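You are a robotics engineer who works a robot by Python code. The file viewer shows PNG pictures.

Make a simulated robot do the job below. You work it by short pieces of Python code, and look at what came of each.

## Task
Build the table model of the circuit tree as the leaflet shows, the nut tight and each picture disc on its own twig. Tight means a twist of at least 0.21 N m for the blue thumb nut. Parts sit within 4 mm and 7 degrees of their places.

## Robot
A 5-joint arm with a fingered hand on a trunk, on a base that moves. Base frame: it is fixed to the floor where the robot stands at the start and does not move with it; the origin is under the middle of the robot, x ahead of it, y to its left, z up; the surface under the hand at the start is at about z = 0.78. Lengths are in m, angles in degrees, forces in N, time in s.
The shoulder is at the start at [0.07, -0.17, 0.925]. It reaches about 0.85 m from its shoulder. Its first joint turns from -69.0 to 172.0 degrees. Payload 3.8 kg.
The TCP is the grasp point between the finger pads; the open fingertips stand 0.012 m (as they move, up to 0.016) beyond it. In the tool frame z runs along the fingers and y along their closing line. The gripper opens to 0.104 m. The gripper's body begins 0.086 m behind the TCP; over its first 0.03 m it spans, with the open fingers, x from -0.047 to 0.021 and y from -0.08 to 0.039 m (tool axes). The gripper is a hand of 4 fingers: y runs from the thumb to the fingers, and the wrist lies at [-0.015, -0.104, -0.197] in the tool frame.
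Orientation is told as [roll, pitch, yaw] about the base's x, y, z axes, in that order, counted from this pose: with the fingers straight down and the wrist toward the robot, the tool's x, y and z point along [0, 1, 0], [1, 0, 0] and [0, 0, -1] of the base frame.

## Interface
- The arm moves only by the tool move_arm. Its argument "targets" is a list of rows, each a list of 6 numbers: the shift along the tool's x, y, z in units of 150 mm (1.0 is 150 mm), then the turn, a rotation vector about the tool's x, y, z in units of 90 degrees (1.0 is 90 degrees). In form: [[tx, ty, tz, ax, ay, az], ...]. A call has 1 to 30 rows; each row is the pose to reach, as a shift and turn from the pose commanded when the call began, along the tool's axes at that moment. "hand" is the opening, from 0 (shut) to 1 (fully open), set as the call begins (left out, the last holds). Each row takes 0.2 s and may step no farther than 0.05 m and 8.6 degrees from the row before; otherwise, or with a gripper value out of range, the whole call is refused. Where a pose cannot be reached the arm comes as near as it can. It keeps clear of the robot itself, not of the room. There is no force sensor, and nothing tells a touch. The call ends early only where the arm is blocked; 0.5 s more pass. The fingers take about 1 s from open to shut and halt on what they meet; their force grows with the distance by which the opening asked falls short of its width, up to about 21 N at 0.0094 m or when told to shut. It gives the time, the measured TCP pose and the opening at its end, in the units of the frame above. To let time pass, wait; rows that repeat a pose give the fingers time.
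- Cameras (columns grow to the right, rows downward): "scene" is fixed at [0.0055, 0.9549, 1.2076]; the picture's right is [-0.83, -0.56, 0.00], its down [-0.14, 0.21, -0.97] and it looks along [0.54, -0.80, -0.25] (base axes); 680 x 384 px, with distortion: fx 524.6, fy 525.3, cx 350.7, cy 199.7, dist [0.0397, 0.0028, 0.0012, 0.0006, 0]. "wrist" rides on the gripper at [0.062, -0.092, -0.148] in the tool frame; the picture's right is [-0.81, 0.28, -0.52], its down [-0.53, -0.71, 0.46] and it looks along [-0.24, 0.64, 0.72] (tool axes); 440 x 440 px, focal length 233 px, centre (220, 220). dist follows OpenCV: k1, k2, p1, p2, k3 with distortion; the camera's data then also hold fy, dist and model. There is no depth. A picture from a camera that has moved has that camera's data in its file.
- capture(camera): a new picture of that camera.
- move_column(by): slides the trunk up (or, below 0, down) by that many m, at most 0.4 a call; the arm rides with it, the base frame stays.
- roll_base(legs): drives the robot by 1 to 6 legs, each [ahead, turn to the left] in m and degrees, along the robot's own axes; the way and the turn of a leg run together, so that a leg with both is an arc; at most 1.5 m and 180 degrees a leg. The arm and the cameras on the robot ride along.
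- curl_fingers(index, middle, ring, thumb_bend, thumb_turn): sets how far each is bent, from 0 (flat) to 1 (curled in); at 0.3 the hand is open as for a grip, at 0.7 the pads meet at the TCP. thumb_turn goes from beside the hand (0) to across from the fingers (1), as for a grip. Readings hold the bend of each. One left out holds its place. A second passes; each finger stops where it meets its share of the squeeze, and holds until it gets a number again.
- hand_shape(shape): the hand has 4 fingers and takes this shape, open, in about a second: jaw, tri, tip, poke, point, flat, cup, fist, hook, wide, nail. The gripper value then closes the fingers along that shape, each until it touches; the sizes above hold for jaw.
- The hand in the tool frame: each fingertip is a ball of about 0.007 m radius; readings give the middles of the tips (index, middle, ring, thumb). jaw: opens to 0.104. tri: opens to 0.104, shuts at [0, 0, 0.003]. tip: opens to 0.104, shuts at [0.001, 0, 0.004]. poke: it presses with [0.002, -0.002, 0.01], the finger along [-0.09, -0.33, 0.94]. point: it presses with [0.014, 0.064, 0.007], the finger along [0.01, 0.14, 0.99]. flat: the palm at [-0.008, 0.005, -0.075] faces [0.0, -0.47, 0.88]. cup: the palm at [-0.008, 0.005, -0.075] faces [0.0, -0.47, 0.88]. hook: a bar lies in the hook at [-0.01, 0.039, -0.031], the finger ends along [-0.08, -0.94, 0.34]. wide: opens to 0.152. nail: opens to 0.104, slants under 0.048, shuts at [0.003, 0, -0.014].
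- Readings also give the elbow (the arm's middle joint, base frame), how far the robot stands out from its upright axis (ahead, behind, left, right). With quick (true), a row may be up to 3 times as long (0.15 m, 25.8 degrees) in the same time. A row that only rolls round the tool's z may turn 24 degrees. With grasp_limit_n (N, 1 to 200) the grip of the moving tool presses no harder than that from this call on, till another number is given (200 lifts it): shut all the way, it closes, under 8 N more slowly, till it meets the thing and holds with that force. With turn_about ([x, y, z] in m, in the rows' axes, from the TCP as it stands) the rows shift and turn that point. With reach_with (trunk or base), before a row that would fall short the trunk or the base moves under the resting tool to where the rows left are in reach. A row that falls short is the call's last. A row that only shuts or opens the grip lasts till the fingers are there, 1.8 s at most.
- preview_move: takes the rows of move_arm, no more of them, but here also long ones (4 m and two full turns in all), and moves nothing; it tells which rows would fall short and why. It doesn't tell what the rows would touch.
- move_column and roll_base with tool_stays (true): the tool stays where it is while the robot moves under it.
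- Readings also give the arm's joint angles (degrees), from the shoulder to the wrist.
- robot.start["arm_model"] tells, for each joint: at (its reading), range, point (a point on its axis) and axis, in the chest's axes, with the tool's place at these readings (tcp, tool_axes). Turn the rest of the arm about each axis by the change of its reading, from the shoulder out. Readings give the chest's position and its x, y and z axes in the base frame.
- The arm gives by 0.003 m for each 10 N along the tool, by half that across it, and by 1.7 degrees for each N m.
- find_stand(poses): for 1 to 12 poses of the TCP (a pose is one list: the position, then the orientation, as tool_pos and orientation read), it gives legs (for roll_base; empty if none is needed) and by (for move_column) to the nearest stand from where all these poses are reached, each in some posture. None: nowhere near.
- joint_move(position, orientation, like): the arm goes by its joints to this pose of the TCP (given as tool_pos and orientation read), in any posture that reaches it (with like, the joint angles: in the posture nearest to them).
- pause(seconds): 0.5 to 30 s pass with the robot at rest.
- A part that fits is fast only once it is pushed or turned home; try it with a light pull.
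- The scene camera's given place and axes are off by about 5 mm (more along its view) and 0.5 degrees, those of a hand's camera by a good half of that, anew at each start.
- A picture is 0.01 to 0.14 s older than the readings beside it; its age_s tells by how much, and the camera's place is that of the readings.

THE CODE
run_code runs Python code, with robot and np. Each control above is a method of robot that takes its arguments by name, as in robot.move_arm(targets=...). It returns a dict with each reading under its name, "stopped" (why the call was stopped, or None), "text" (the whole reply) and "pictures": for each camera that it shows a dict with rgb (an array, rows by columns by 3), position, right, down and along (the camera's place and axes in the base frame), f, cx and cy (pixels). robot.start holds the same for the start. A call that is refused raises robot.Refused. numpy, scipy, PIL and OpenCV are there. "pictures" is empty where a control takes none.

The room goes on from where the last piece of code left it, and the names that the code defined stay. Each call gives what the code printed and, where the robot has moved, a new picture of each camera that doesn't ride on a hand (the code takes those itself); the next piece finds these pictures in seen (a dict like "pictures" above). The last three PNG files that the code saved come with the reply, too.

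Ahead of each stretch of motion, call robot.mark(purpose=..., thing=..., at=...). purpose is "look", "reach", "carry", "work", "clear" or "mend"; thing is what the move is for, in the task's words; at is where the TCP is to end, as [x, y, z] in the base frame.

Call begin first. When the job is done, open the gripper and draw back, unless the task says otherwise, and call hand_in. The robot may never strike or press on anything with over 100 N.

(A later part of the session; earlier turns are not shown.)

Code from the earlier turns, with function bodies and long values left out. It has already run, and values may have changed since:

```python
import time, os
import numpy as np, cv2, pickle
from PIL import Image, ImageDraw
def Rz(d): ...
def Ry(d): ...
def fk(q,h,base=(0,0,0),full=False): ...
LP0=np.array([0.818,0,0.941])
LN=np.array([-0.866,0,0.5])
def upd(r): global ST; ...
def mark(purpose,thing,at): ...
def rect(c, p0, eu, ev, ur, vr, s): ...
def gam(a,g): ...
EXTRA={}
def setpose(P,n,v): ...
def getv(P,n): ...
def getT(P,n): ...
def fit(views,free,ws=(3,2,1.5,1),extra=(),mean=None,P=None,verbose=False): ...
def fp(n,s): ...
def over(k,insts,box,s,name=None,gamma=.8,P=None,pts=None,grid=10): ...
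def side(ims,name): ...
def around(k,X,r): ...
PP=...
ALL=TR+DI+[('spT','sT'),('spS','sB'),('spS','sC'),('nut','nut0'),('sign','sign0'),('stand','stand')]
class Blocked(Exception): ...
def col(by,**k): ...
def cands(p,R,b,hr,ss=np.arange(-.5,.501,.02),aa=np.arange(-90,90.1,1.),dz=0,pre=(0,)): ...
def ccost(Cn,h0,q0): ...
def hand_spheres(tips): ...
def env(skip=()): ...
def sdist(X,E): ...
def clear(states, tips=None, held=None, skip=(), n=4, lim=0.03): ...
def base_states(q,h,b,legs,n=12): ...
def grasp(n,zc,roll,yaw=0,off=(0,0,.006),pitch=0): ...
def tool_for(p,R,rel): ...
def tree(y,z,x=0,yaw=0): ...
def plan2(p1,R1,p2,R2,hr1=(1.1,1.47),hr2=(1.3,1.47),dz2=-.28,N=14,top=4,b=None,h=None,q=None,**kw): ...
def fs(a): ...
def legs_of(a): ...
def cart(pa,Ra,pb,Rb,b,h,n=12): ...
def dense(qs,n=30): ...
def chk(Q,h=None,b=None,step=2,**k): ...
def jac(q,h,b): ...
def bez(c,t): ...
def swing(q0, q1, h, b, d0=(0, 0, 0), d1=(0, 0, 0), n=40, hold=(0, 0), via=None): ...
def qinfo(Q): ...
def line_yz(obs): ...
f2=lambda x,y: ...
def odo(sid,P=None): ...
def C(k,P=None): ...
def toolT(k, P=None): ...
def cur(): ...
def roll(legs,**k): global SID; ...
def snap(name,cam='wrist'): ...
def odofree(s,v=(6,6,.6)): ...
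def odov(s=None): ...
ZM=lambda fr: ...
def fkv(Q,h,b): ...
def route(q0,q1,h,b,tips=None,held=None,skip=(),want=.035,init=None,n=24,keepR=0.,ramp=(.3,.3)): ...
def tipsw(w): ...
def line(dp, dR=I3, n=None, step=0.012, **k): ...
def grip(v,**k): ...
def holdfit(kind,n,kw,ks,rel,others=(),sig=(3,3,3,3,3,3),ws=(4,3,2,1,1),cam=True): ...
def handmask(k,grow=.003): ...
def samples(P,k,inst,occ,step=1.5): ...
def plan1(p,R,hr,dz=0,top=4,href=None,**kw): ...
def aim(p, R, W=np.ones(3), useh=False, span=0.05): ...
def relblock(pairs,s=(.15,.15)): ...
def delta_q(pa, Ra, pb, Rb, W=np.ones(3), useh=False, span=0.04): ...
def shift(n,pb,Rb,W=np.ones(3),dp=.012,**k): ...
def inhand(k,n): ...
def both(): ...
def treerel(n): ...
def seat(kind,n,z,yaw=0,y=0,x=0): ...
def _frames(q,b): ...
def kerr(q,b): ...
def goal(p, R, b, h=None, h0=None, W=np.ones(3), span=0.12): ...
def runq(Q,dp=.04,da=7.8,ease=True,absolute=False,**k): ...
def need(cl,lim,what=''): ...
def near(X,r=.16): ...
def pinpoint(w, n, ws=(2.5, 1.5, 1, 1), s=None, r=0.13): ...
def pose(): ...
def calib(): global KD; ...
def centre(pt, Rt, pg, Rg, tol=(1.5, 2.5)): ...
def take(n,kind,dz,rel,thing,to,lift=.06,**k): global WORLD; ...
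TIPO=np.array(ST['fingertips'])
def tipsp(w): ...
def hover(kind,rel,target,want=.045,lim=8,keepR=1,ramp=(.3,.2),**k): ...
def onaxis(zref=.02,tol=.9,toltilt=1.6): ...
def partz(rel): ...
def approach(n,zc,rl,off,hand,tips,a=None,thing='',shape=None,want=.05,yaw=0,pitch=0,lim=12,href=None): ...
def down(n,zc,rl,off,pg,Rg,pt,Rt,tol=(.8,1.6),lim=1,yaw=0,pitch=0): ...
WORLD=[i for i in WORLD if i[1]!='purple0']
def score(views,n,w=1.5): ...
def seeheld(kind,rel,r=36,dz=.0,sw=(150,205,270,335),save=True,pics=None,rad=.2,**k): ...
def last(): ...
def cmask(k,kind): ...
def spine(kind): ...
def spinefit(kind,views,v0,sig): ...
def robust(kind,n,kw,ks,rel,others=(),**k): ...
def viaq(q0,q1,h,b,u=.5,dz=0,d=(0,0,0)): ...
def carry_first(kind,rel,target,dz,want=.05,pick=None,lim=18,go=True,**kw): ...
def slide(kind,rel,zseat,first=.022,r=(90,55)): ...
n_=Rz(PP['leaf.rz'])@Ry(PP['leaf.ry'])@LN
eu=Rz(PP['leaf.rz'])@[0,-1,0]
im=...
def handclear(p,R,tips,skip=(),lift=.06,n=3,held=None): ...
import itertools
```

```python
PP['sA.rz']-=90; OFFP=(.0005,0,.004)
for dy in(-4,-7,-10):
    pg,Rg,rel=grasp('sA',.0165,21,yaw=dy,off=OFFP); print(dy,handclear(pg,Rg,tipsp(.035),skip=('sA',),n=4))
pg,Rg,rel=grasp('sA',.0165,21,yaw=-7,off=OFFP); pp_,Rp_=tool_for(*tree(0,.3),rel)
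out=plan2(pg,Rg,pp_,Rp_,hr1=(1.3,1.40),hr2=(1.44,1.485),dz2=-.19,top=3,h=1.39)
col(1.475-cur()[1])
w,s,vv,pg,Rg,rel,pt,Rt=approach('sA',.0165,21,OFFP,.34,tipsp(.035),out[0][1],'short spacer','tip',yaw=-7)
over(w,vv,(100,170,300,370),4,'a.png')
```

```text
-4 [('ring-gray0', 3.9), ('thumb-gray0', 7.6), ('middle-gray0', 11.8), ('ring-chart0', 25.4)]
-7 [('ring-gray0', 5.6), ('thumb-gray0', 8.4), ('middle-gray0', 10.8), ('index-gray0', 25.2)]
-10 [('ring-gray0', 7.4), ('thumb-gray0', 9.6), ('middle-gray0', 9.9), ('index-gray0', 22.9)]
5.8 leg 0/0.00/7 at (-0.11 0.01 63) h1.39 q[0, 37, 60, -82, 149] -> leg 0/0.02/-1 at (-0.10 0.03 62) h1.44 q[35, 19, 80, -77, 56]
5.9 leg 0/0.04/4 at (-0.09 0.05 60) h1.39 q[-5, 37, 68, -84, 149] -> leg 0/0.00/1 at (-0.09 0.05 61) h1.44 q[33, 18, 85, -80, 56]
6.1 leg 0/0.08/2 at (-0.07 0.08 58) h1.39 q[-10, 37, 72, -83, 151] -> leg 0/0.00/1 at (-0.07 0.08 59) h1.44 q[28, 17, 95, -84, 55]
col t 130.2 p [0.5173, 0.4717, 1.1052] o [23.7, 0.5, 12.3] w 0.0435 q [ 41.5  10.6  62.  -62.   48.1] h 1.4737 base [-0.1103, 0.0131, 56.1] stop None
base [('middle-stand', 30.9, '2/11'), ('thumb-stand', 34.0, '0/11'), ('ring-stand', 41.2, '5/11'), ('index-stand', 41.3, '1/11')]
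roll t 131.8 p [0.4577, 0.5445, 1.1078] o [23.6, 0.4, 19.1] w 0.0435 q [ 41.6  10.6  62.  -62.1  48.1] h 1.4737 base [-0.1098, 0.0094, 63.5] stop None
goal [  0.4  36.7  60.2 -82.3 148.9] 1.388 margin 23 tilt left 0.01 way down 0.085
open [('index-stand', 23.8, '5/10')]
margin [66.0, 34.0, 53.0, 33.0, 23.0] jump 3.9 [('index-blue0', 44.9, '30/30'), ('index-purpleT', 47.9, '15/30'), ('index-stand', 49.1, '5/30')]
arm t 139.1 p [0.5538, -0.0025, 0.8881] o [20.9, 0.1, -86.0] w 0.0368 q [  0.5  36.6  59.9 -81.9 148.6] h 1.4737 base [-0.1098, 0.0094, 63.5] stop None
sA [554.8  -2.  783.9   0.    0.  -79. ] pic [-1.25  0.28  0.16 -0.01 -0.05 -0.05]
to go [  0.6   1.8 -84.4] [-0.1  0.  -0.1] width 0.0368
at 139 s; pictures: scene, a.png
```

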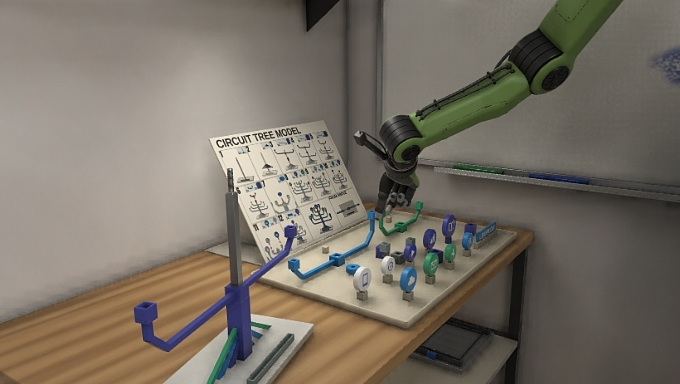

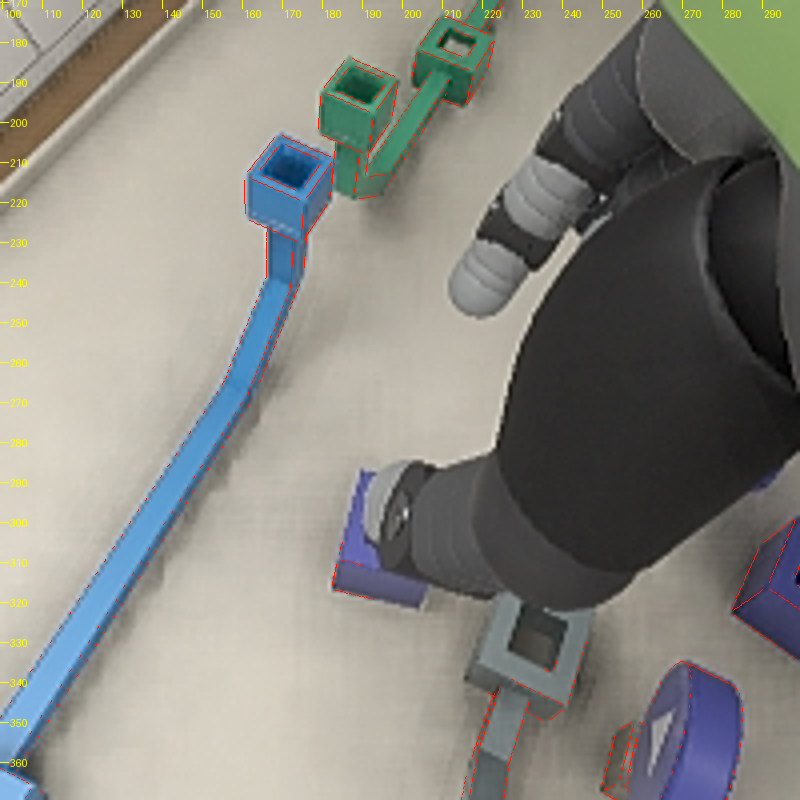

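```python
lib21 = r'''
def down(n,zc,rl,off,pg,Rg,pt,Rt,tol=(1.5,2.5),lim=1,yaw=0,pitch=0,skip=()):
    t0=ST['time_s']; dz=centre(pt,Rt,pg,Rg,tol)
    if ST['time_s']!=t0:
        w,s=both(); pinpoint(w,n); pt,Rt=toolT(w); dz=pg[2]-pt[2]
    q,h,b=cur(); pf=fk(q,h,b)[0]; need(handclear(pt+[0,0,dz],Rt,ST['fingertips'],skip=skip,n=4),lim); col(dz)
    w,s=both(); vv=pinpoint(w,n); pg,Rg,rel=grasp(n,zc,rl,off=off,yaw=yaw,pitch=pitch); pt,Rt=toolT(w); e=(pg-pt)*1000; print('left',e.round(1))
    side([over(w,vv,(170,210,270,330),5),over(s,vv,around(s,pg+[0,0,.01],30),10)],'b.png'); a,A=getT(PP,n)
    return w,s,vv,(Rt.T@(a-pt),Rt.T@A),e
def pick(n,kind,rel,force,wr,thing,to,top=1.478,**k):
    global WORLD
    grip(0,grasp_limit_n=force)
    if not wr[0]<ST['width']<wr[1]: raise Blocked('grip reads %s'%ST['width'])
    WORLD=[i for i in WORLD if i[1]!=n]; mark('carry',thing,to); col(top-cur()[1]); print('   tips',ST['width'],np.array(ST['fingertips'])[[0,1,3]].tolist())
    return seeheld(kind,rel,**k)
'''
open('lib21.py','w').write(lib21); exec(lib21)
w,s,vv,rel,e=down('sA',.0165,21,OFFP,pg,Rg,pt,Rt,yaw=-7)
if np.abs(e).max()<3:
    rel1=pick('sA','spS',rel,6,(.017,.026),'short spacer',tool_for(*tree(0,.111),rel)[0],dz=.01)
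```

```text
off along x 0.8, along closing 1.7, down 84.4 [-0.1  0.  -0.1]
 [('ring-gray0', 2.4), ('thumb-sA', 5.7), ('index-sA', 7.8), ('middle-gray0', 8.6)]
col t 140.6 p [0.5528, -0.0029, 0.8048] o [21.0, 0.2, -85.8] w 0.0368 q [  0.7  36.6  59.7 -81.8 148.5] h 1.3881 base [-0.1098, 0.0094, 63.5] stop None
sA [554.8  -1.9 783.9   0.    0.  -79.1] pic [-0.12  0.21  0.55 -0.08  0.06 -0.01]
left [-0.3  1.6 -0.3]
arm t 142.1 p [0.5533, -0.0029, 0.8048] o [20.9, 0.2, -85.8] w 0.0212 q [  0.7  36.6  59.6 -81.7 148.5] h 1.3881 base [-0.1098, 0.0094, 63.5] stop None
   tips [[-0.0005, 0.0158, 0.0038], [-0.0087, -0.0042, -0.0511], [0.0002, -0.0194, 0.0029]]
col t 143.7 p [0.5538, -0.0027, 0.8943] o [20.9, 0.2, -85.8] w 0.0203 q [  0.6  36.6  59.5 -81.6 148.5] h 1.481 base [-0.1098, 0.0094, 63.5] stop None
   tips 0.0203 [[-0.0005, 0.0158, 0.0038], [-0.008, -0.0034, -0.0577], [0.0002, -0.0194, 0.0029]]
held [554.2  -3.2 874.4  -0.3  -1.  -80.7] score 0.79 tries 1 sd [0.5, 0.4, 0.6, 1.2, 0.5, 0.6] change in hand [ 0.4  0.7 -0.2] [-0.2 -1.1 -1.6]
at 144 s; pictures: scene, b.png, a.png
```

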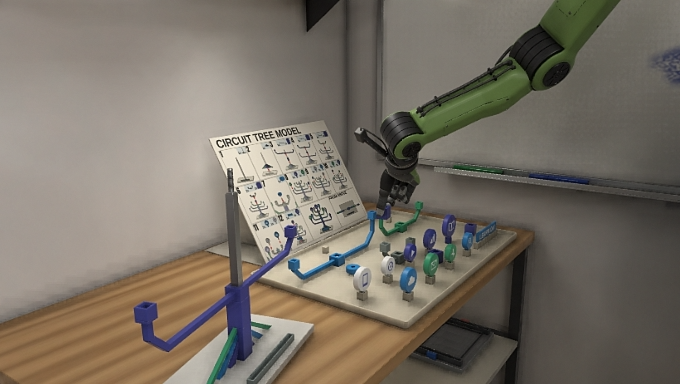

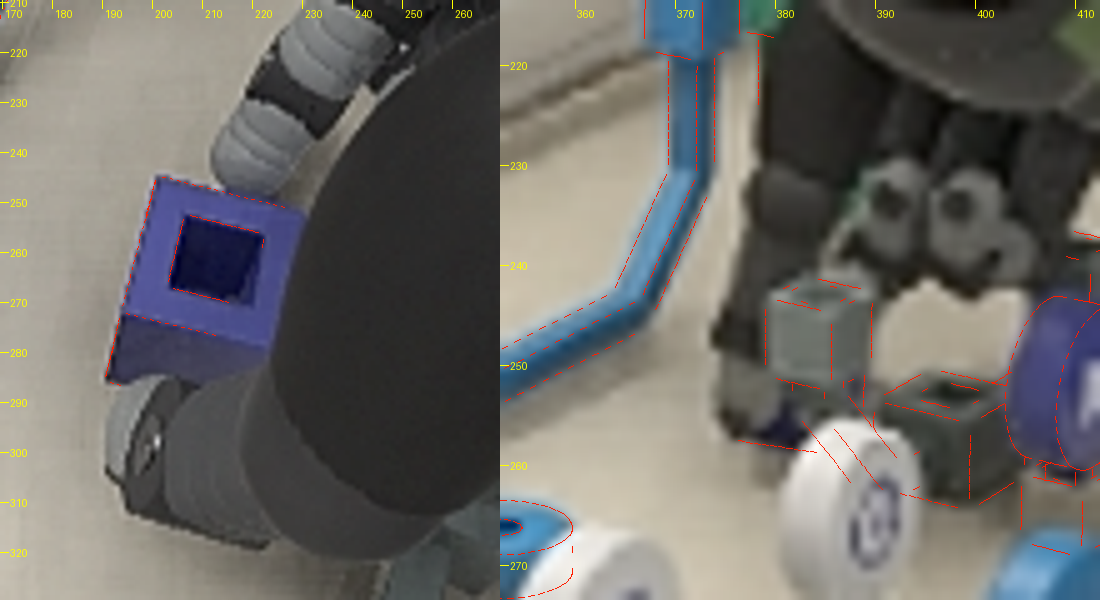

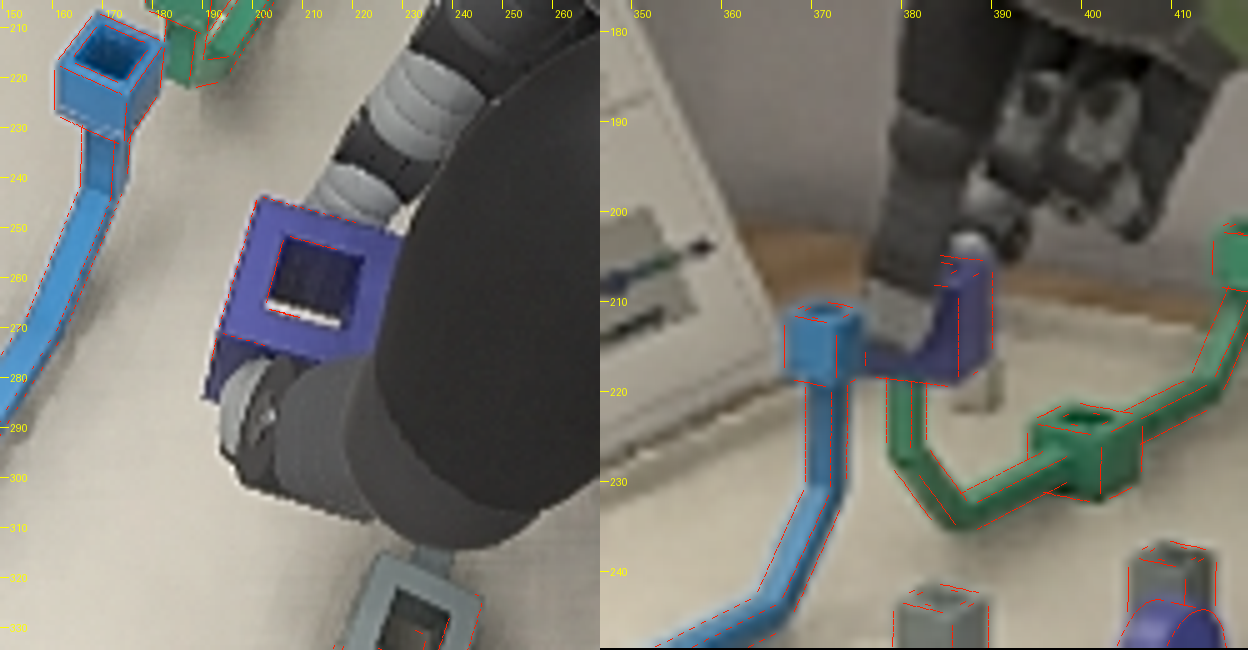

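```python
lib22 = r'''
def hover(kind,rel,target,want=.045,lim=8,keepR=1,ramp=(.3,.2),u=.45,dzv=.02,**k):
    calib(); q,h,b=cur(); held=(kind,)+rel; pp_,Rp_=tool_for(*target,rel); qp,_,m,er=goal(pp_,Rp_,b,h)
    for _ in range(2):
        Rr=fk(qp,h,b)[1]; qp,_,m,er=goal(target[0]-Rr@rel[0],Rp_,b,h)
    print('goal',qp.round(1),'margin',round(m),'tilt left',er.round(2))
    Q=route(q,qp,h,b,held=held,want=want,keepR=keepR,ramp=ramp,init=[viaq(q,qp,h,b,u,dzv)]); need(chk(Q,held=held,lim=.06,step=1),lim,qinfo(Q)); runq(Q,absolute=True,**k)
def tiltleft(rel,target):
    q,h,b=cur(); pp_,Rp_=tool_for(*target,rel); qp,_,m,er=goal(pp_,Rp_,b,h); print('from here:',qp.round(),'margin',round(m),'tilt left',er.round(2)); return er,m
'''
open('lib22.py','w').write(lib22); exec(lib22)
tg=tree(0,.295); er,m=tiltleft(rel1,tg)
if er>.7:
    q,h,b=cur(); cn=plan1(*tool_for(*tg,rel1),(h-.011,h+.01),dz=-.19,ss=np.arange(-.3,.3,.005),aa=np.arange(-40,30,.5)); a=cn[0]
    need(clear(base_states(q,h,b,legs_of(a)),held=('spS',)+rel1,lim=.06),12); roll(legs_of(a))
hover('spS',rel1,tg)
rel2=seeheld('spS',rel1,r=44)
```

```text
from here: [ 37.  18.  67. -67.  55.] margin 41 tilt left 0.89
2.5 leg 0/0.00/-2 at (-0.11 0.01 62) h1.49 q[38, 17, 65, -65, 54]
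2.8 leg 0/0.04/-4 at (-0.09 0.04 60) h1.48 q[33, 15, 75, -70, 53]
3.1 leg 0/0.07/-6 at (-0.08 0.07 58) h1.48 q[28, 14, 84, -74, 52]
3.4 leg 0/0.11/-8 at (-0.05 0.10 56) h1.48 q[23, 13, 93, -78, 52]
 [('held-blue0', 37.6, '11/11'), ('index-blue0', 46.9, '11/11'), ('held-gray0', 58.7, '0/11')]
roll t 144.4 p [0.5532, -0.0219, 0.8943] o [20.8, 0.2, -87.5] w 0.0203 q [  0.6  36.6  59.5 -81.5 148.5] h 1.4786 base [-0.1094, 0.0116, 61.5] stop None
goal [ 38.5  16.3  66.1 -66.8  53. ] margin 39 tilt left 0.05
margin [67.0, 39.0, 58.0, 34.0, 25.0] jump 1.7 [('held-stand', 19.2, '59/60'), ('index-stand', 30.3, '59/60'), ('thumb-stand', 32.1, '59/60'), ('held-blue0', 38.4, '0/60')]
arm t 148.1 p [0.5173, 0.4729, 1.1082] o [21.0, 1.1, 10.0] w 0.0203 q [ 38.9  16.4  65.3 -66.2  53. ] h 1.4806 base [-0.1094, 0.0116, 61.6] stop None
held [ 516.2  473.9 1089.4    0.5   -0.1   14.9] score 0.79 tries 1 sd [0.2, 0.3, 0.2, 0.8, 0.5, 0.6] change in hand [ 0.2 -0.1 -0. ] [ 0.3 -0.1 -0.2]
   on tree [  1.74   0.65 295.85   0.47  -0.13  -0.22]
at 148 s; pictures: scene, a.png
```

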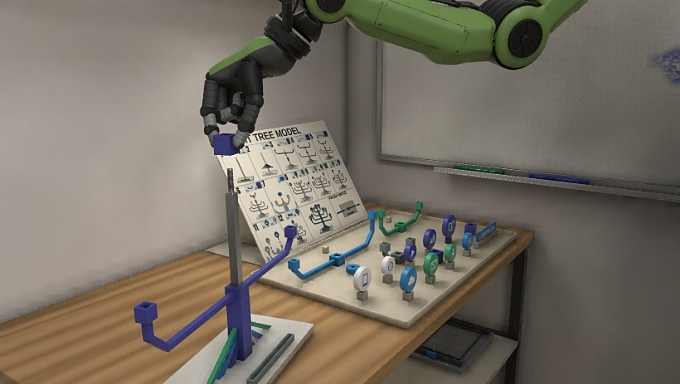

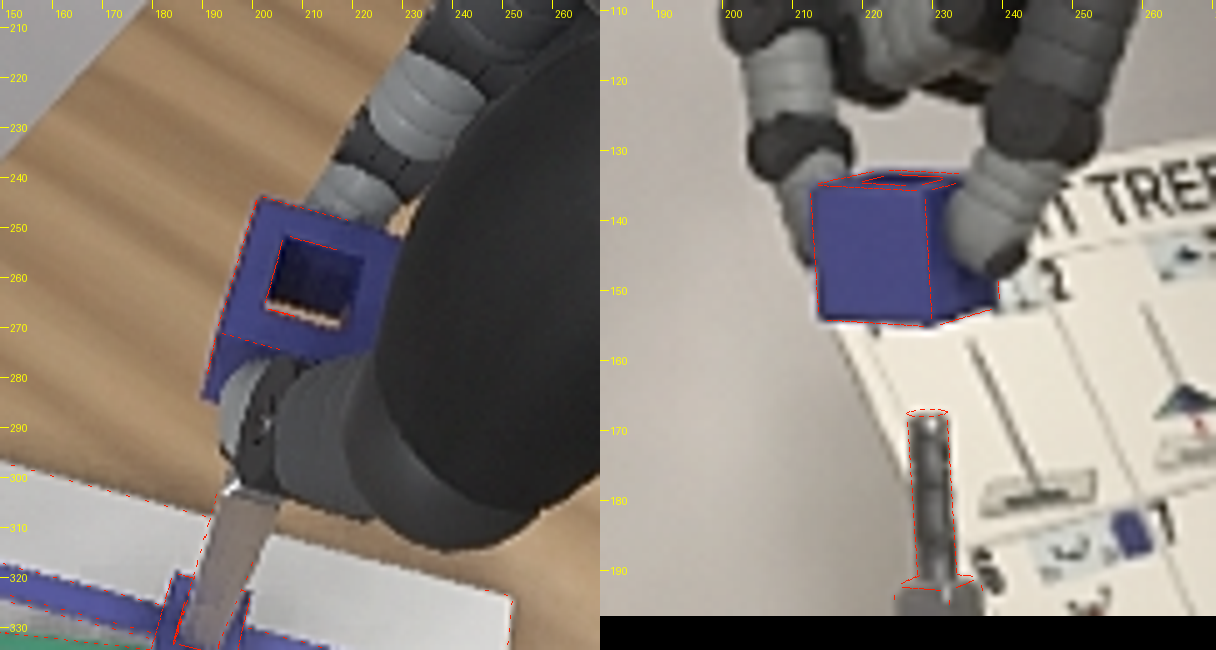

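```python
def slide_sp(rel,zseat):
    onaxis(.012)
    q,h,b=cur(); d=partz(rel)-zseat; need(clear([(q,h-x,b) for x in np.linspace(0,d,12)],lim=.05,n=5),.5)
    col(-d); return seeheld('spS',rel,r=44,dz=.0)
rel3=slide_sp(rel2,.1115)
```

```text
shift [-1.5 -1.  -0. ] [-0.5  0.   0.2] left [0.04 0.06 0.06] margin 39
arm t 148.7 p [0.5146, 0.4718, 1.1102] o [20.4, 1.4, 10.5] w 0.0203 q [ 39.   16.3  65.6 -67.1  52.3] h 1.4806 base [-0.1094, 0.0116, 61.6] stop None
 [('thumb-stand', 4.2, '5/11'), ('index-stand', 5.0, '5/11'), ('palm-stand', 5.8, '10/11'), ('middle-stand', 10.4, '7/11'), ('index-purpleT', 11.8, '11/11')]
col t 151.4 p [0.5158, 0.4716, 0.9254] o [20.4, 1.4, 10.5] w 0.0202 q [ 39.   16.3  65.6 -67.2  52.3] h 1.2949 base [-0.1094, 0.0116, 61.6] stop None
held [515.2 471.9 904.9   1.3  -1.2  14.8] score 0.67 tries 1 sd [0.4, 0.2, 0.3, 0.4, 1.2, 0.5] change in hand [-0.3  1.1  0.2] [ 1.6 -1.4 -0.6]
   on tree [  0.37  -0.98 111.42   1.27  -1.16  -0.34]
at 151 s; pictures: scene, a.png
```

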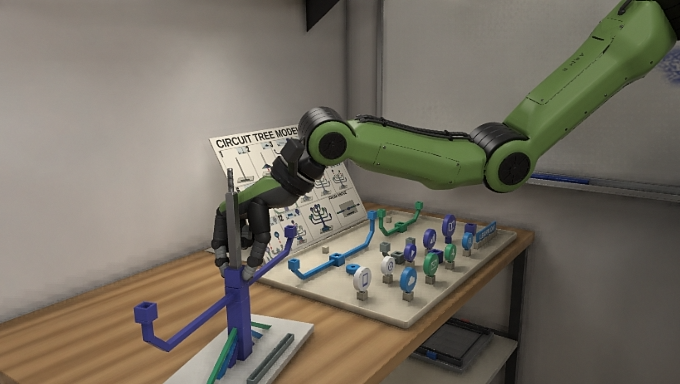

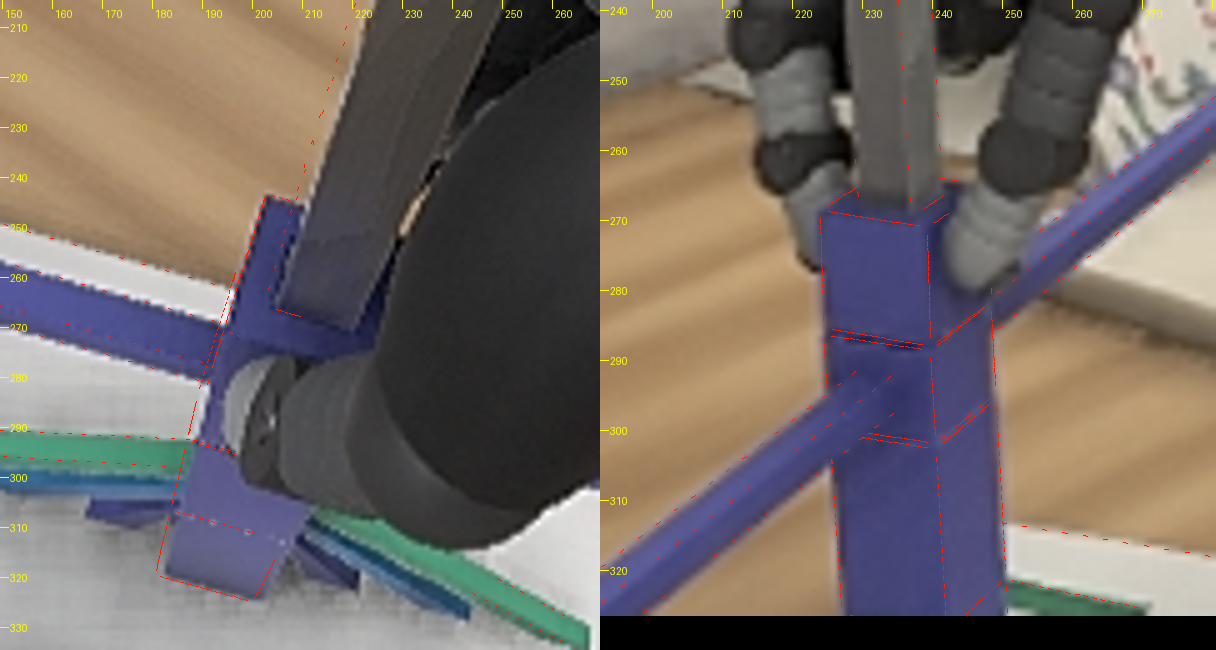

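```python
mark('clear','short spacer',pose()[0]+[0,0,.18])
grip(.40); seat('spS','sAT',.1112)
OFFT=(0,0,.004)
pg,Rg,rel=grasp('blue0',.013,23,off=OFFT); pp_,Rp_=tool_for(*tree(0,.3),rel); print(handclear(pg,Rg,tipsw(.035),n=6))
out=plan2(pg,Rg,pp_,Rp_,hr1=(1.3,1.38),hr2=(1.45,1.485),dz2=-.17,top=4,h=1.38)
col(1.475-cur()[1])
w,s,vv,pg,Rg,rel,pt,Rt=approach('blue0',.013,23,OFFT,.35,tipsw(.035),out[0][1],'blue branch','tri')
TREE=[i for i in WORLD if i[1].endswith('T') or i[1]=='stand']
def standcheck(s):
    v0=getv(PP,'stand'); sg=fit({s:[('stand','stand')]+[i+(1,) for i in WORLD if i[1].endswith('T')]},fp('stand',[2,2,0,0,0,1]),ws=(1.5,1,1)); d=getv(PP,'stand')-v0; setpose(PP,'stand',v0); print('stand moved by',d.round(2))
standcheck('S0'); standcheck(s)
```

```text
arm t 152.8 p [0.5151, 0.4709, 0.9243] o [20.4, 1.4, 10.5] w 0.0413 q [ 39.   16.3  65.5 -67.1  52.3] h 1.295 base [-0.1094, 0.0116, 61.6] stop None
   tips [[0.0001, 0.0279, 0.0038], [-0.0081, -0.0038, -0.0479], [-0.0002, -0.0292, 0.0031]]
[('index-blue0', 5.9), ('middle-blue0', 5.9), ('thumb-blue0', 7.3), ('ring-blue0', 14.4), ('thumb-nut0', 15.2)]
6.0 leg 0/0.14/1 at (-0.04 0.14 63) h1.38 q[-33, 51, 64, -5, 111] -> leg 0/-0.02/-18 at (-0.06 0.12 45) h1.45 q[29, 1, 92, -78, 37]
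6.1 leg 0/0.06/12 at (-0.09 0.07 74) h1.38 q[-32, 52, 53, -3, 119] -> leg 0/0.00/-25 at (-0.09 0.07 49) h1.45 q[36, 4, 78, -72, 40]
6.1 leg 0/0.10/6 at (-0.07 0.10 68) h1.38 q[-33, 52, 60, -5, 115] -> leg 0/0.00/-22 at (-0.07 0.10 46) h1.45 q[31, 2, 87, -76, 38]
6.2 leg 0/0.02/18 at (-0.10 0.03 80) h1.38 q[-31, 52, 47, -1, 123] -> leg 0/0.00/-28 at (-0.10 0.03 52) h1.45 q[41, 6, 69, -68, 42]
col t 155.6 p [0.516, 0.4713, 1.1037] o [20.4, 1.4, 10.5] w 0.0412 q [ 39.   16.3  65.5 -67.1  52.3] h 1.4738 base [-0.1094, 0.0116, 61.6] stop None
base [('thumb-stand', 29.8, '1/11'), ('index-stand', 32.6, '0/11')]
roll t 157.5 p [0.5739, 0.6068, 1.1047] o [20.4, 1.4, 11.5] w 0.0412 q [ 39.   16.3  65.5 -67.1  52.3] h 1.4741 base [-0.0439, 0.1383, 62.5] stop None
goal [-33.6  52.3  64.7  -5.2 111.7] 1.376 margin 32 tilt left 0.01 way down 0.098
open [('thumb-stand', 44.9, '6/10')]
margin [32.0, 40.0, 63.0, 49.0, 60.0] jump 1.4 [('thumb-purpleT', 47.5, '17/30')]
arm t 162.8 p [0.6155, 0.0902, 0.8995] o [22.9, -0.1, -1.3] w 0.0353 q [-33.6  52.5  65.5  -6.1 111.8] h 1.4737 base [-0.044, 0.1383, 62.5] stop None
blue0 [614.4  88.9 784.3   0.    0.   -1.4] pic [-0.47  0.86  0.99 -0.03 -0.03  0.01]
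to go [ -2.1  -0.9 -99.4] [-0.   0.  -0.1] width 0.0353
stand moved by [-0.01 -0.07  0.    0.    0.    0.02]
stand moved by [-0.02 -0.08  0.    0.    0.    0.01]
at 163 s; pictures: scene
```

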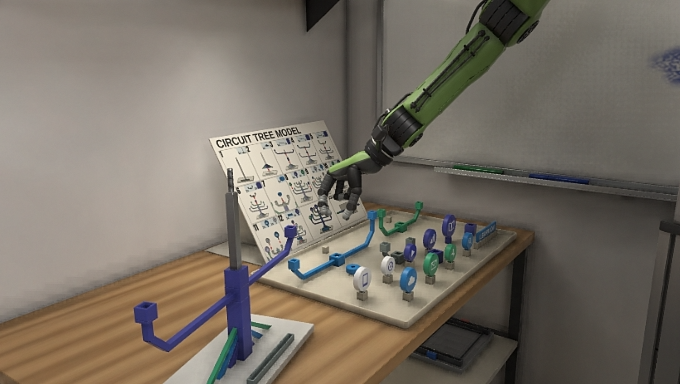

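```python
w,s,vv,rel,e=down('blue0',.013,23,OFFT,pg,Rg,pt,Rt,tol=(1.1,2.6))
if abs(e[1])<1.3 and abs(e[2])<1.5 and abs(e[0])<3.5:
    rel1=pick('blue0','blue',rel,8,(.014,.026),'blue branch',tool_for(*tree(0,.136),rel)[0],top=1.475,r=(75,45),dz=.02,sw=(0,160,300,360))
```

```text
off along x 1.0, along closing 2.1, down 99.4 [-0.   0.  -0.1]
 [('thumb-blue0', 5.4), ('index-blue0', 7.9), ('middle-blue0', 8.4), ('ring-blue0', 15.7)]
col t 164.6 p [0.6164, 0.0894, 0.7998] o [22.9, -0.1, -1.3] w 0.0353 q [-33.7  52.5  65.6  -6.1 111.8] h 1.3743 base [-0.044, 0.1383, 62.5] stop None
blue0 [614.9  88.8 784.1   0.    0.   -1.3] pic [-0.12 -0.08 -0.82 -0.02 -0.03  0.02]
left [-1.9 -1.1 -0.5]
arm t 165.7 p [0.6165, 0.0895, 0.7995] o [22.9, -0.1, -1.3] w 0.0186 q [-33.6  52.5  65.5  -6.1 111.8] h 1.3743 base [-0.044, 0.1383, 62.5] stop None
   tips [[0.0095, 0.015, 0.0036], [-0.0091, 0.0158, 0.0041], [-0.0001, -0.0202, 0.0031]]
col t 167.4 p [0.6169, 0.0891, 0.9007] o [22.9, 0.0, -1.3] w 0.0172 q [-33.7  52.5  65.6  -6.1 111.9] h 1.475 base [-0.044, 0.1383, 62.5] stop None
   tips 0.0172 [[0.0094, 0.015, 0.0043], [-0.0091, 0.0158, 0.0041], [0.0008, -0.0191, 0.0033]]
held [615.   88.  883.9  -0.4   0.3   0.9] score 0.70 tries 1 sd [0.1, 0.1, 0.2, 0.1, 0.1, 0.1] change in hand [ 1.1 -0.1  0.7] [ 0.2  0.4 -0.2]
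   in all [-0.2  0.4  0.3] [-0.4  0.1  2.2]
at 167 s; pictures: scene, b.png, a.png
```

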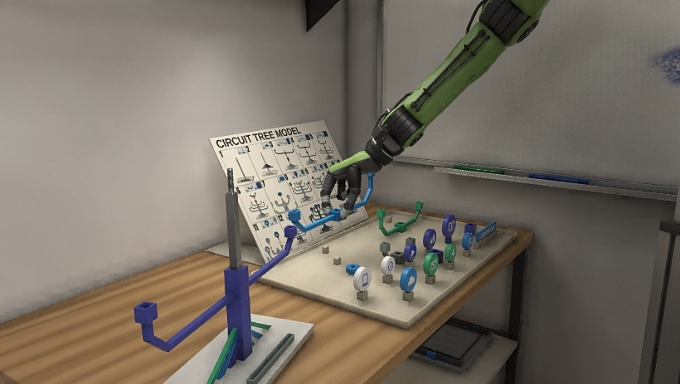

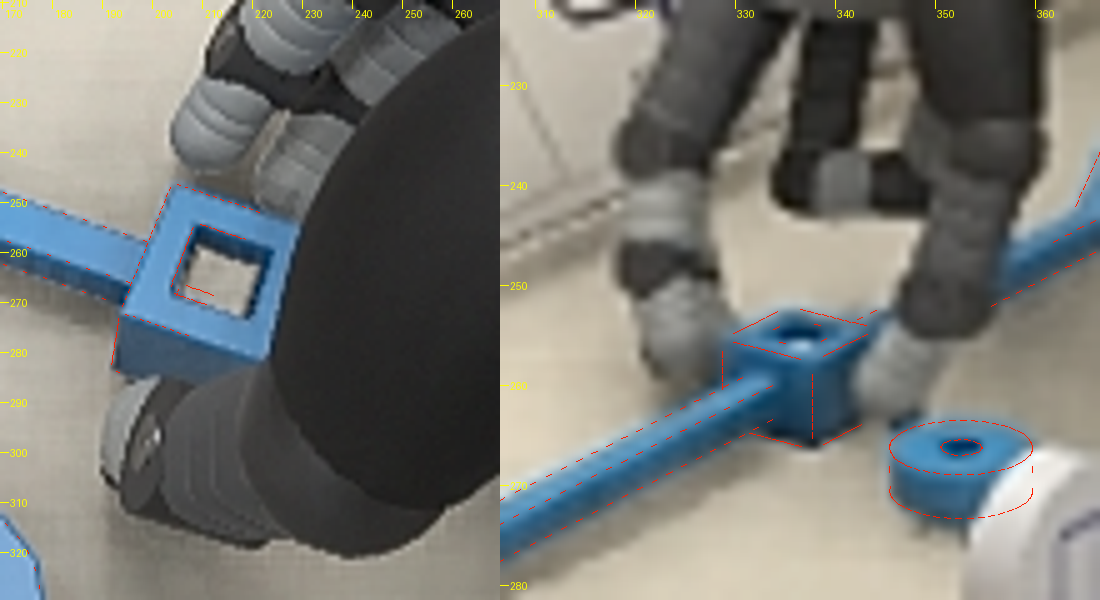

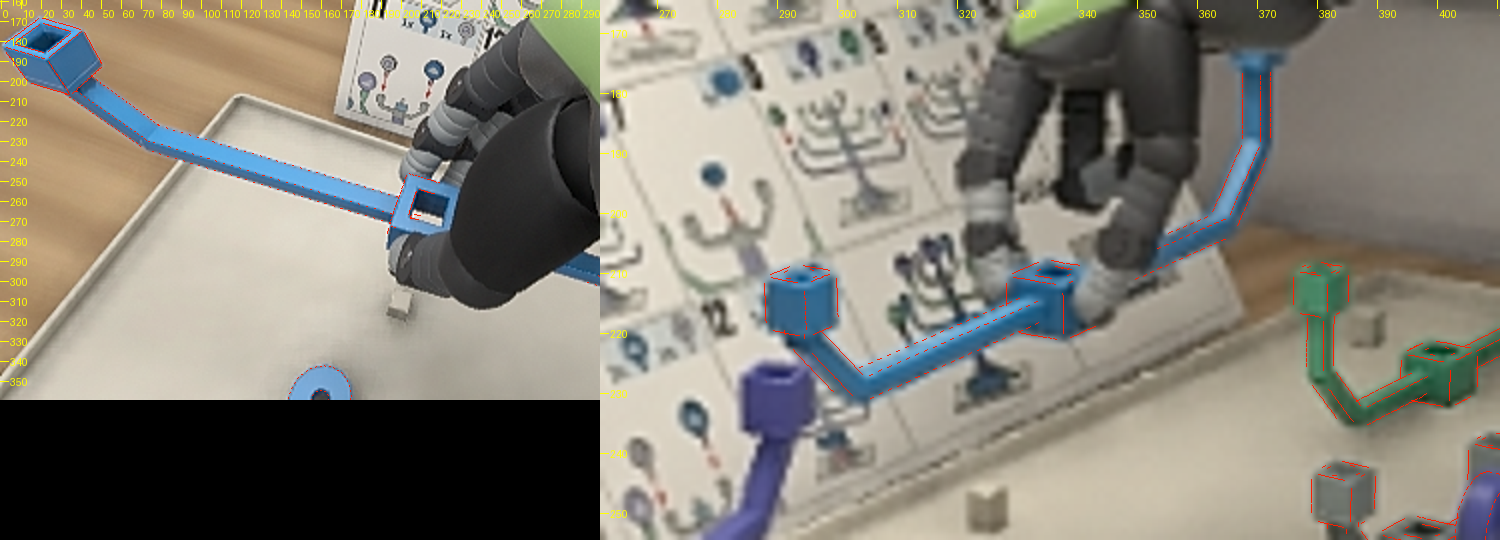

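```python
Q,a=carry_first('blue',rel1,tree(0,.30),-.17)
rel2=seeheld('blue',rel1,r=(100,60),dz=.0,sw=(0,160,300,360))
```

```text
2.3 leg 0/0.00/-16 at (-0.04 0.14 46) h1.48 q[22, 4, 96, -75, 41]
2.5 leg 0/-0.03/-14 at (-0.06 0.11 48) h1.48 q[26, 6, 88, -72, 43]
2.6 leg 0/-0.07/-12 at (-0.08 0.08 50) h1.48 q[32, 7, 80, -69, 44]
2.7 leg 0/0.04/-18 at (-0.02 0.17 45) h1.48 q[17, 3, 103, -77, 40]
2.8 leg 0/-0.10/-10 at (-0.10 0.05 52) h1.47 q[37, 8, 72, -66, 45]
3.0 leg 0/0.07/-19 at (-0.00 0.19 44) h1.48 q[13, 2, 109, -79, 39]
3.1 leg 0/-0.14/-8 at (-0.12 0.02 54) h1.47 q[42, 9, 62, -62, 46]
goal [ 42.3   9.4  61.2 -61.2  45.8] 0.05 [(np.float64(-0.13999999999999974), np.float64(-8.0))]
[[ -41.   68.   86.  -15.  121.  617.  192.  993.]
 [ -41.   73.  110.  -33.  121.  527.  286. 1045.]
 [ -31.   64.  123.  -50.  111.  497.  345. 1102.]
 [  -9.   46.  117.  -60.   93.  541.  409. 1134.]
 [  19.   24.   93.  -63.   70.  564.  541. 1126.]
 [  42.    9.   61.  -61.   46.  520.  677. 1111.]]
margin [24.0, 32.0, 21.0, 52.0, 50.0] jump 3.3 [('held-purpleT', 50.7, '8/60'), ('held-stand', 51.3, '19/60'), ('thumb-stand', 54.7, '44/60')]
base [('held-stand', 23.6, '18/19'), ('middle-stand', 30.2, '19/19'), ('thumb-stand', 33.6, '19/19'), ('index-stand', 37.2, '19/19')]
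arm t 171.9 p [0.52, 0.6768, 1.1098] o [23.5, 0.0, 21.2] w 0.0165 q [ 42.8   9.3  60.  -60.6  45.8] h 1.4751 base [-0.044, 0.1383, 62.5] stop None
roll t 173.9 p [0.5178, 0.4762, 1.1102] o [23.4, -0.1, 13.2] w 0.0159 q [ 42.9   9.3  60.  -60.7  45.7] h 1.4742 base [-0.1164, 0.0161, 54.9] stop None
held [ 516.3  475.5 1094.     2.3    0.1   15.5] score 0.65 tries 1 sd [0.1, 0.1, 0.1, 0.0, 0.1, 0.0] change in hand [-0.6 -0.5 -1. ] [0.1 0.  0.3]
   in all [-0.7 -0.8 -1.7] [ 2.2 -0.2  0.3]
   on tree [  2.36   2.19 300.53   2.31   0.08   0.38]
at 174 s; pictures: scene, a.png
```

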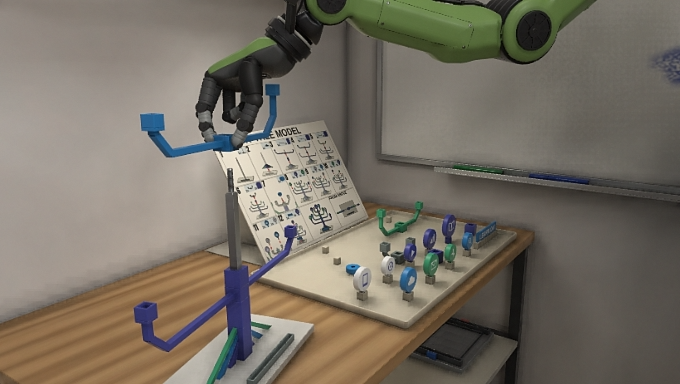

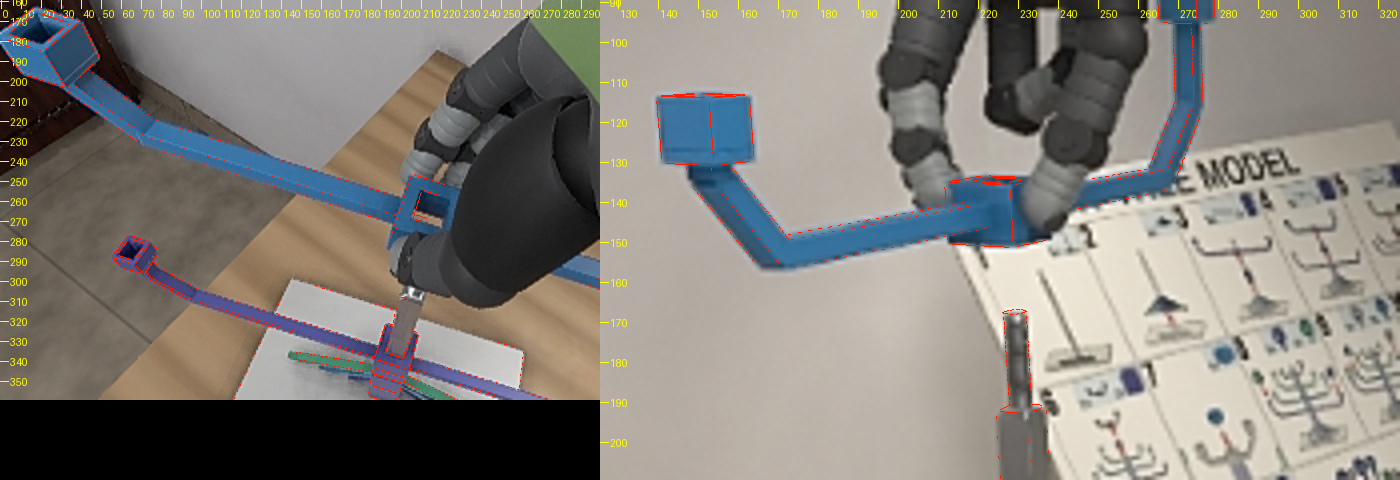

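```python
onaxis(.01)
col(.247-partz(rel2))
rel3=seeheld('blue',rel2,r=(40,30),dz=.0,sw=(170,225,250,310)); tr=treerel('held')
if np.hypot(tr[0],tr[1])<1.1 and np.abs(tr[3:]).max()<2: rel4=slide('blue',rel3,.1365)
```

```text
shift [-1.8 -2.3  0. ] [-2.2 -0.7 -0.4] left [0.81 1.   1.07] margin 32
arm t 174.7 p [0.5154, 0.4749, 1.1099] o [22.3, 0.6, 13.8] w 0.0159 q [ 43.3   9.2  60.  -62.2  44.7] h 1.474 base [-0.1163, 0.0162, 54.9] stop None
col t 175.9 p [0.5154, 0.4748, 1.0569] o [22.3, 0.5, 13.8] w 0.0159 q [ 43.4   9.2  60.  -62.3  44.7] h 1.4199 base [-0.1164, 0.0162, 54.9] stop None
held [ 514.1  474.3 1040.3    0.9    1.3   16.1] score 0.57 tries 4 sd [0.1, 0.1, 0.1, 0.1, 0.1, 0.0] change in hand [ 0.9 -0.1  0.7] [-0.1  0.1 -0.5]
   in all [1.3 0.5 1.2] [-0.4  0.7  0. ]
   on tree [ -0.08   1.59 246.8    0.87   1.31   1.03]
at 176 s; pictures: scene, a.png
```

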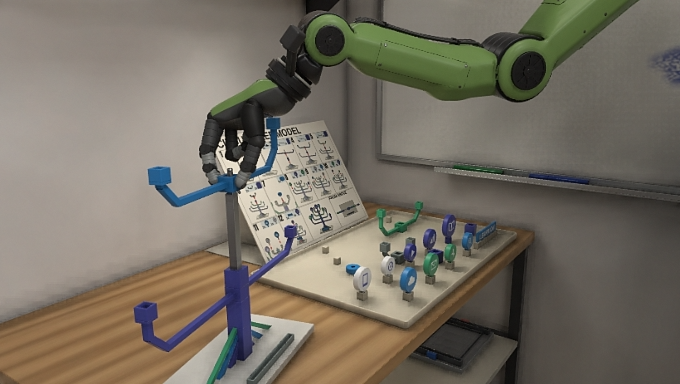

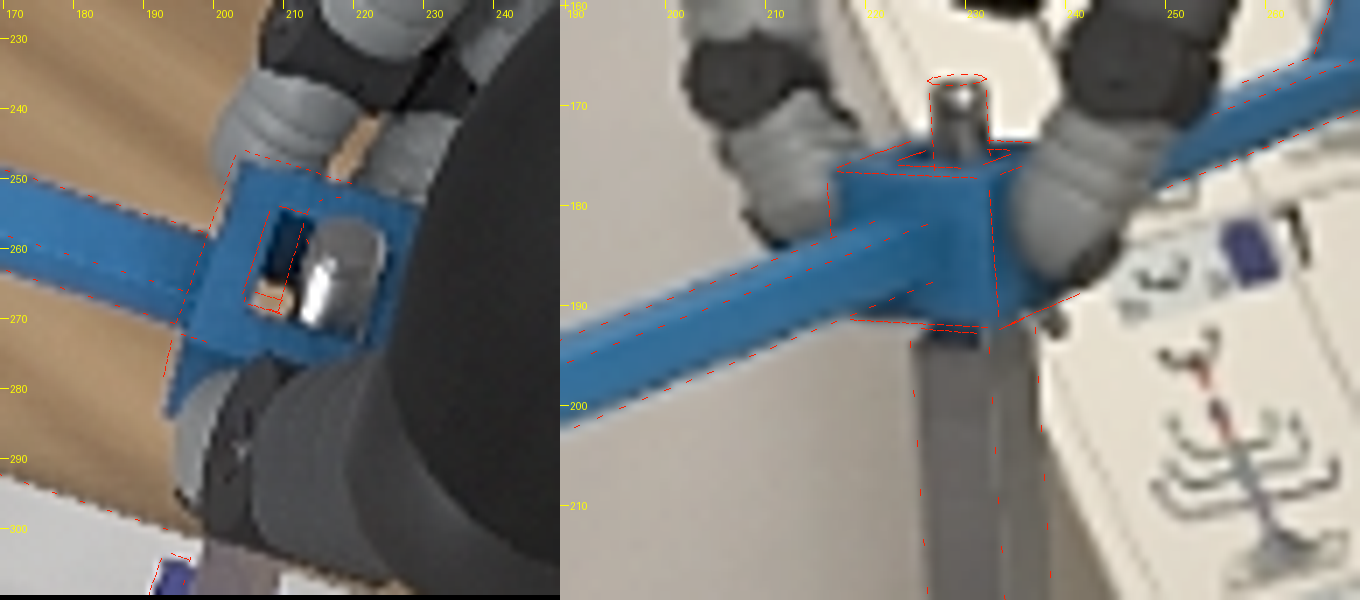

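```python
onaxis(.008,toltilt=9)
rel3=seeheld('blue',rel3,r=(40,30),dz=.0,sw=(170,225,250,310)); tr=treerel('held'); os.replace('a.png','b.png')
if np.hypot(tr[0],tr[1])<1.1 and np.abs(tr[3:]).max()<2.2: rel4=slide('blue',rel3,.1365)
```

```text
shift [ 0.3 -1.5 -0. ] [-0.5 -1.5 -1. ] left [0.8  1.   1.09] margin 32
arm t 176.5 p [0.5151, 0.4737, 1.0565] o [22.5, 0.2, 13.7] w 0.0159 q [ 42.6   9.3  61.  -62.1  44.8] h 1.42 base [-0.1164, 0.0162, 54.9] stop None
held [ 513.7  472.8 1039.2    1.2    0.5   16.1] score 0.66 tries 1 sd [0.1, 0.1, 0.1, 0.1, 0.1, 0.0] change in hand [-0.5  0.   0.5] [-0. -0.  0.]
   in all [-0.5 -0.1 -0. ] [ 0.3 -0.3  0. ]
   on tree [ -0.9    0.28 245.68   1.22   0.55   1.03]
col t 177.2 p [0.5156, 0.4727, 1.0331] o [22.3, 0.3, 13.8] w 0.0162 q [ 42.6   9.4  61.  -62.1  44.8] h 1.3985 base [-0.1163, 0.0162, 54.9] stop None
held [ 513.9  471.1 1017.5    0.6    2.5   16.2] score 0.43 tries 4 sd [0.1, 0.1, 0.1, 0.1, 0.2, 0.0] change in hand [ 0.3 -1.7 -0.2] [-0.4  1.9 -0.2]
   in all [ 0.7 -1.3 -2.3] [-0.5  1.9  0. ]
   on tree [ -1.16  -1.47 224.04   0.64   2.5    1.11]
 [('middle-stand', 2.3, '0/11'), ('index-stand', 3.1, '0/11'), ('middle-sAT', 4.1, '11/11'), ('thumb-stand', 5.2, '0/11'), ('palm-stand', 6.8, '11/11')]
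col t 178.8 p [0.5157, 0.4725, 0.9475] o [22.4, 0.1, 13.8] w 0.0168 q [ 42.6   9.4  60.9 -62.   44.8] h 1.3113 base [-0.1163, 0.0162, 54.9] stop None
held [513.9 472.2 930.7  -0.6   0.7  15.8] score 0.54 tries 4 sd [0.1, 0.1, 0.2, 0.1, 0.2, 0.0] change in hand [0.1 0.5 0.5] [-0.3 -1.5  0. ]
   in all [0.3 0.8 0.9] [-1.4 -1.8 -0.4]
   on tree [ -0.84  -0.43 137.17  -0.58   0.66   0.74]
at 179 s; pictures: scene, b.png, a.png
```

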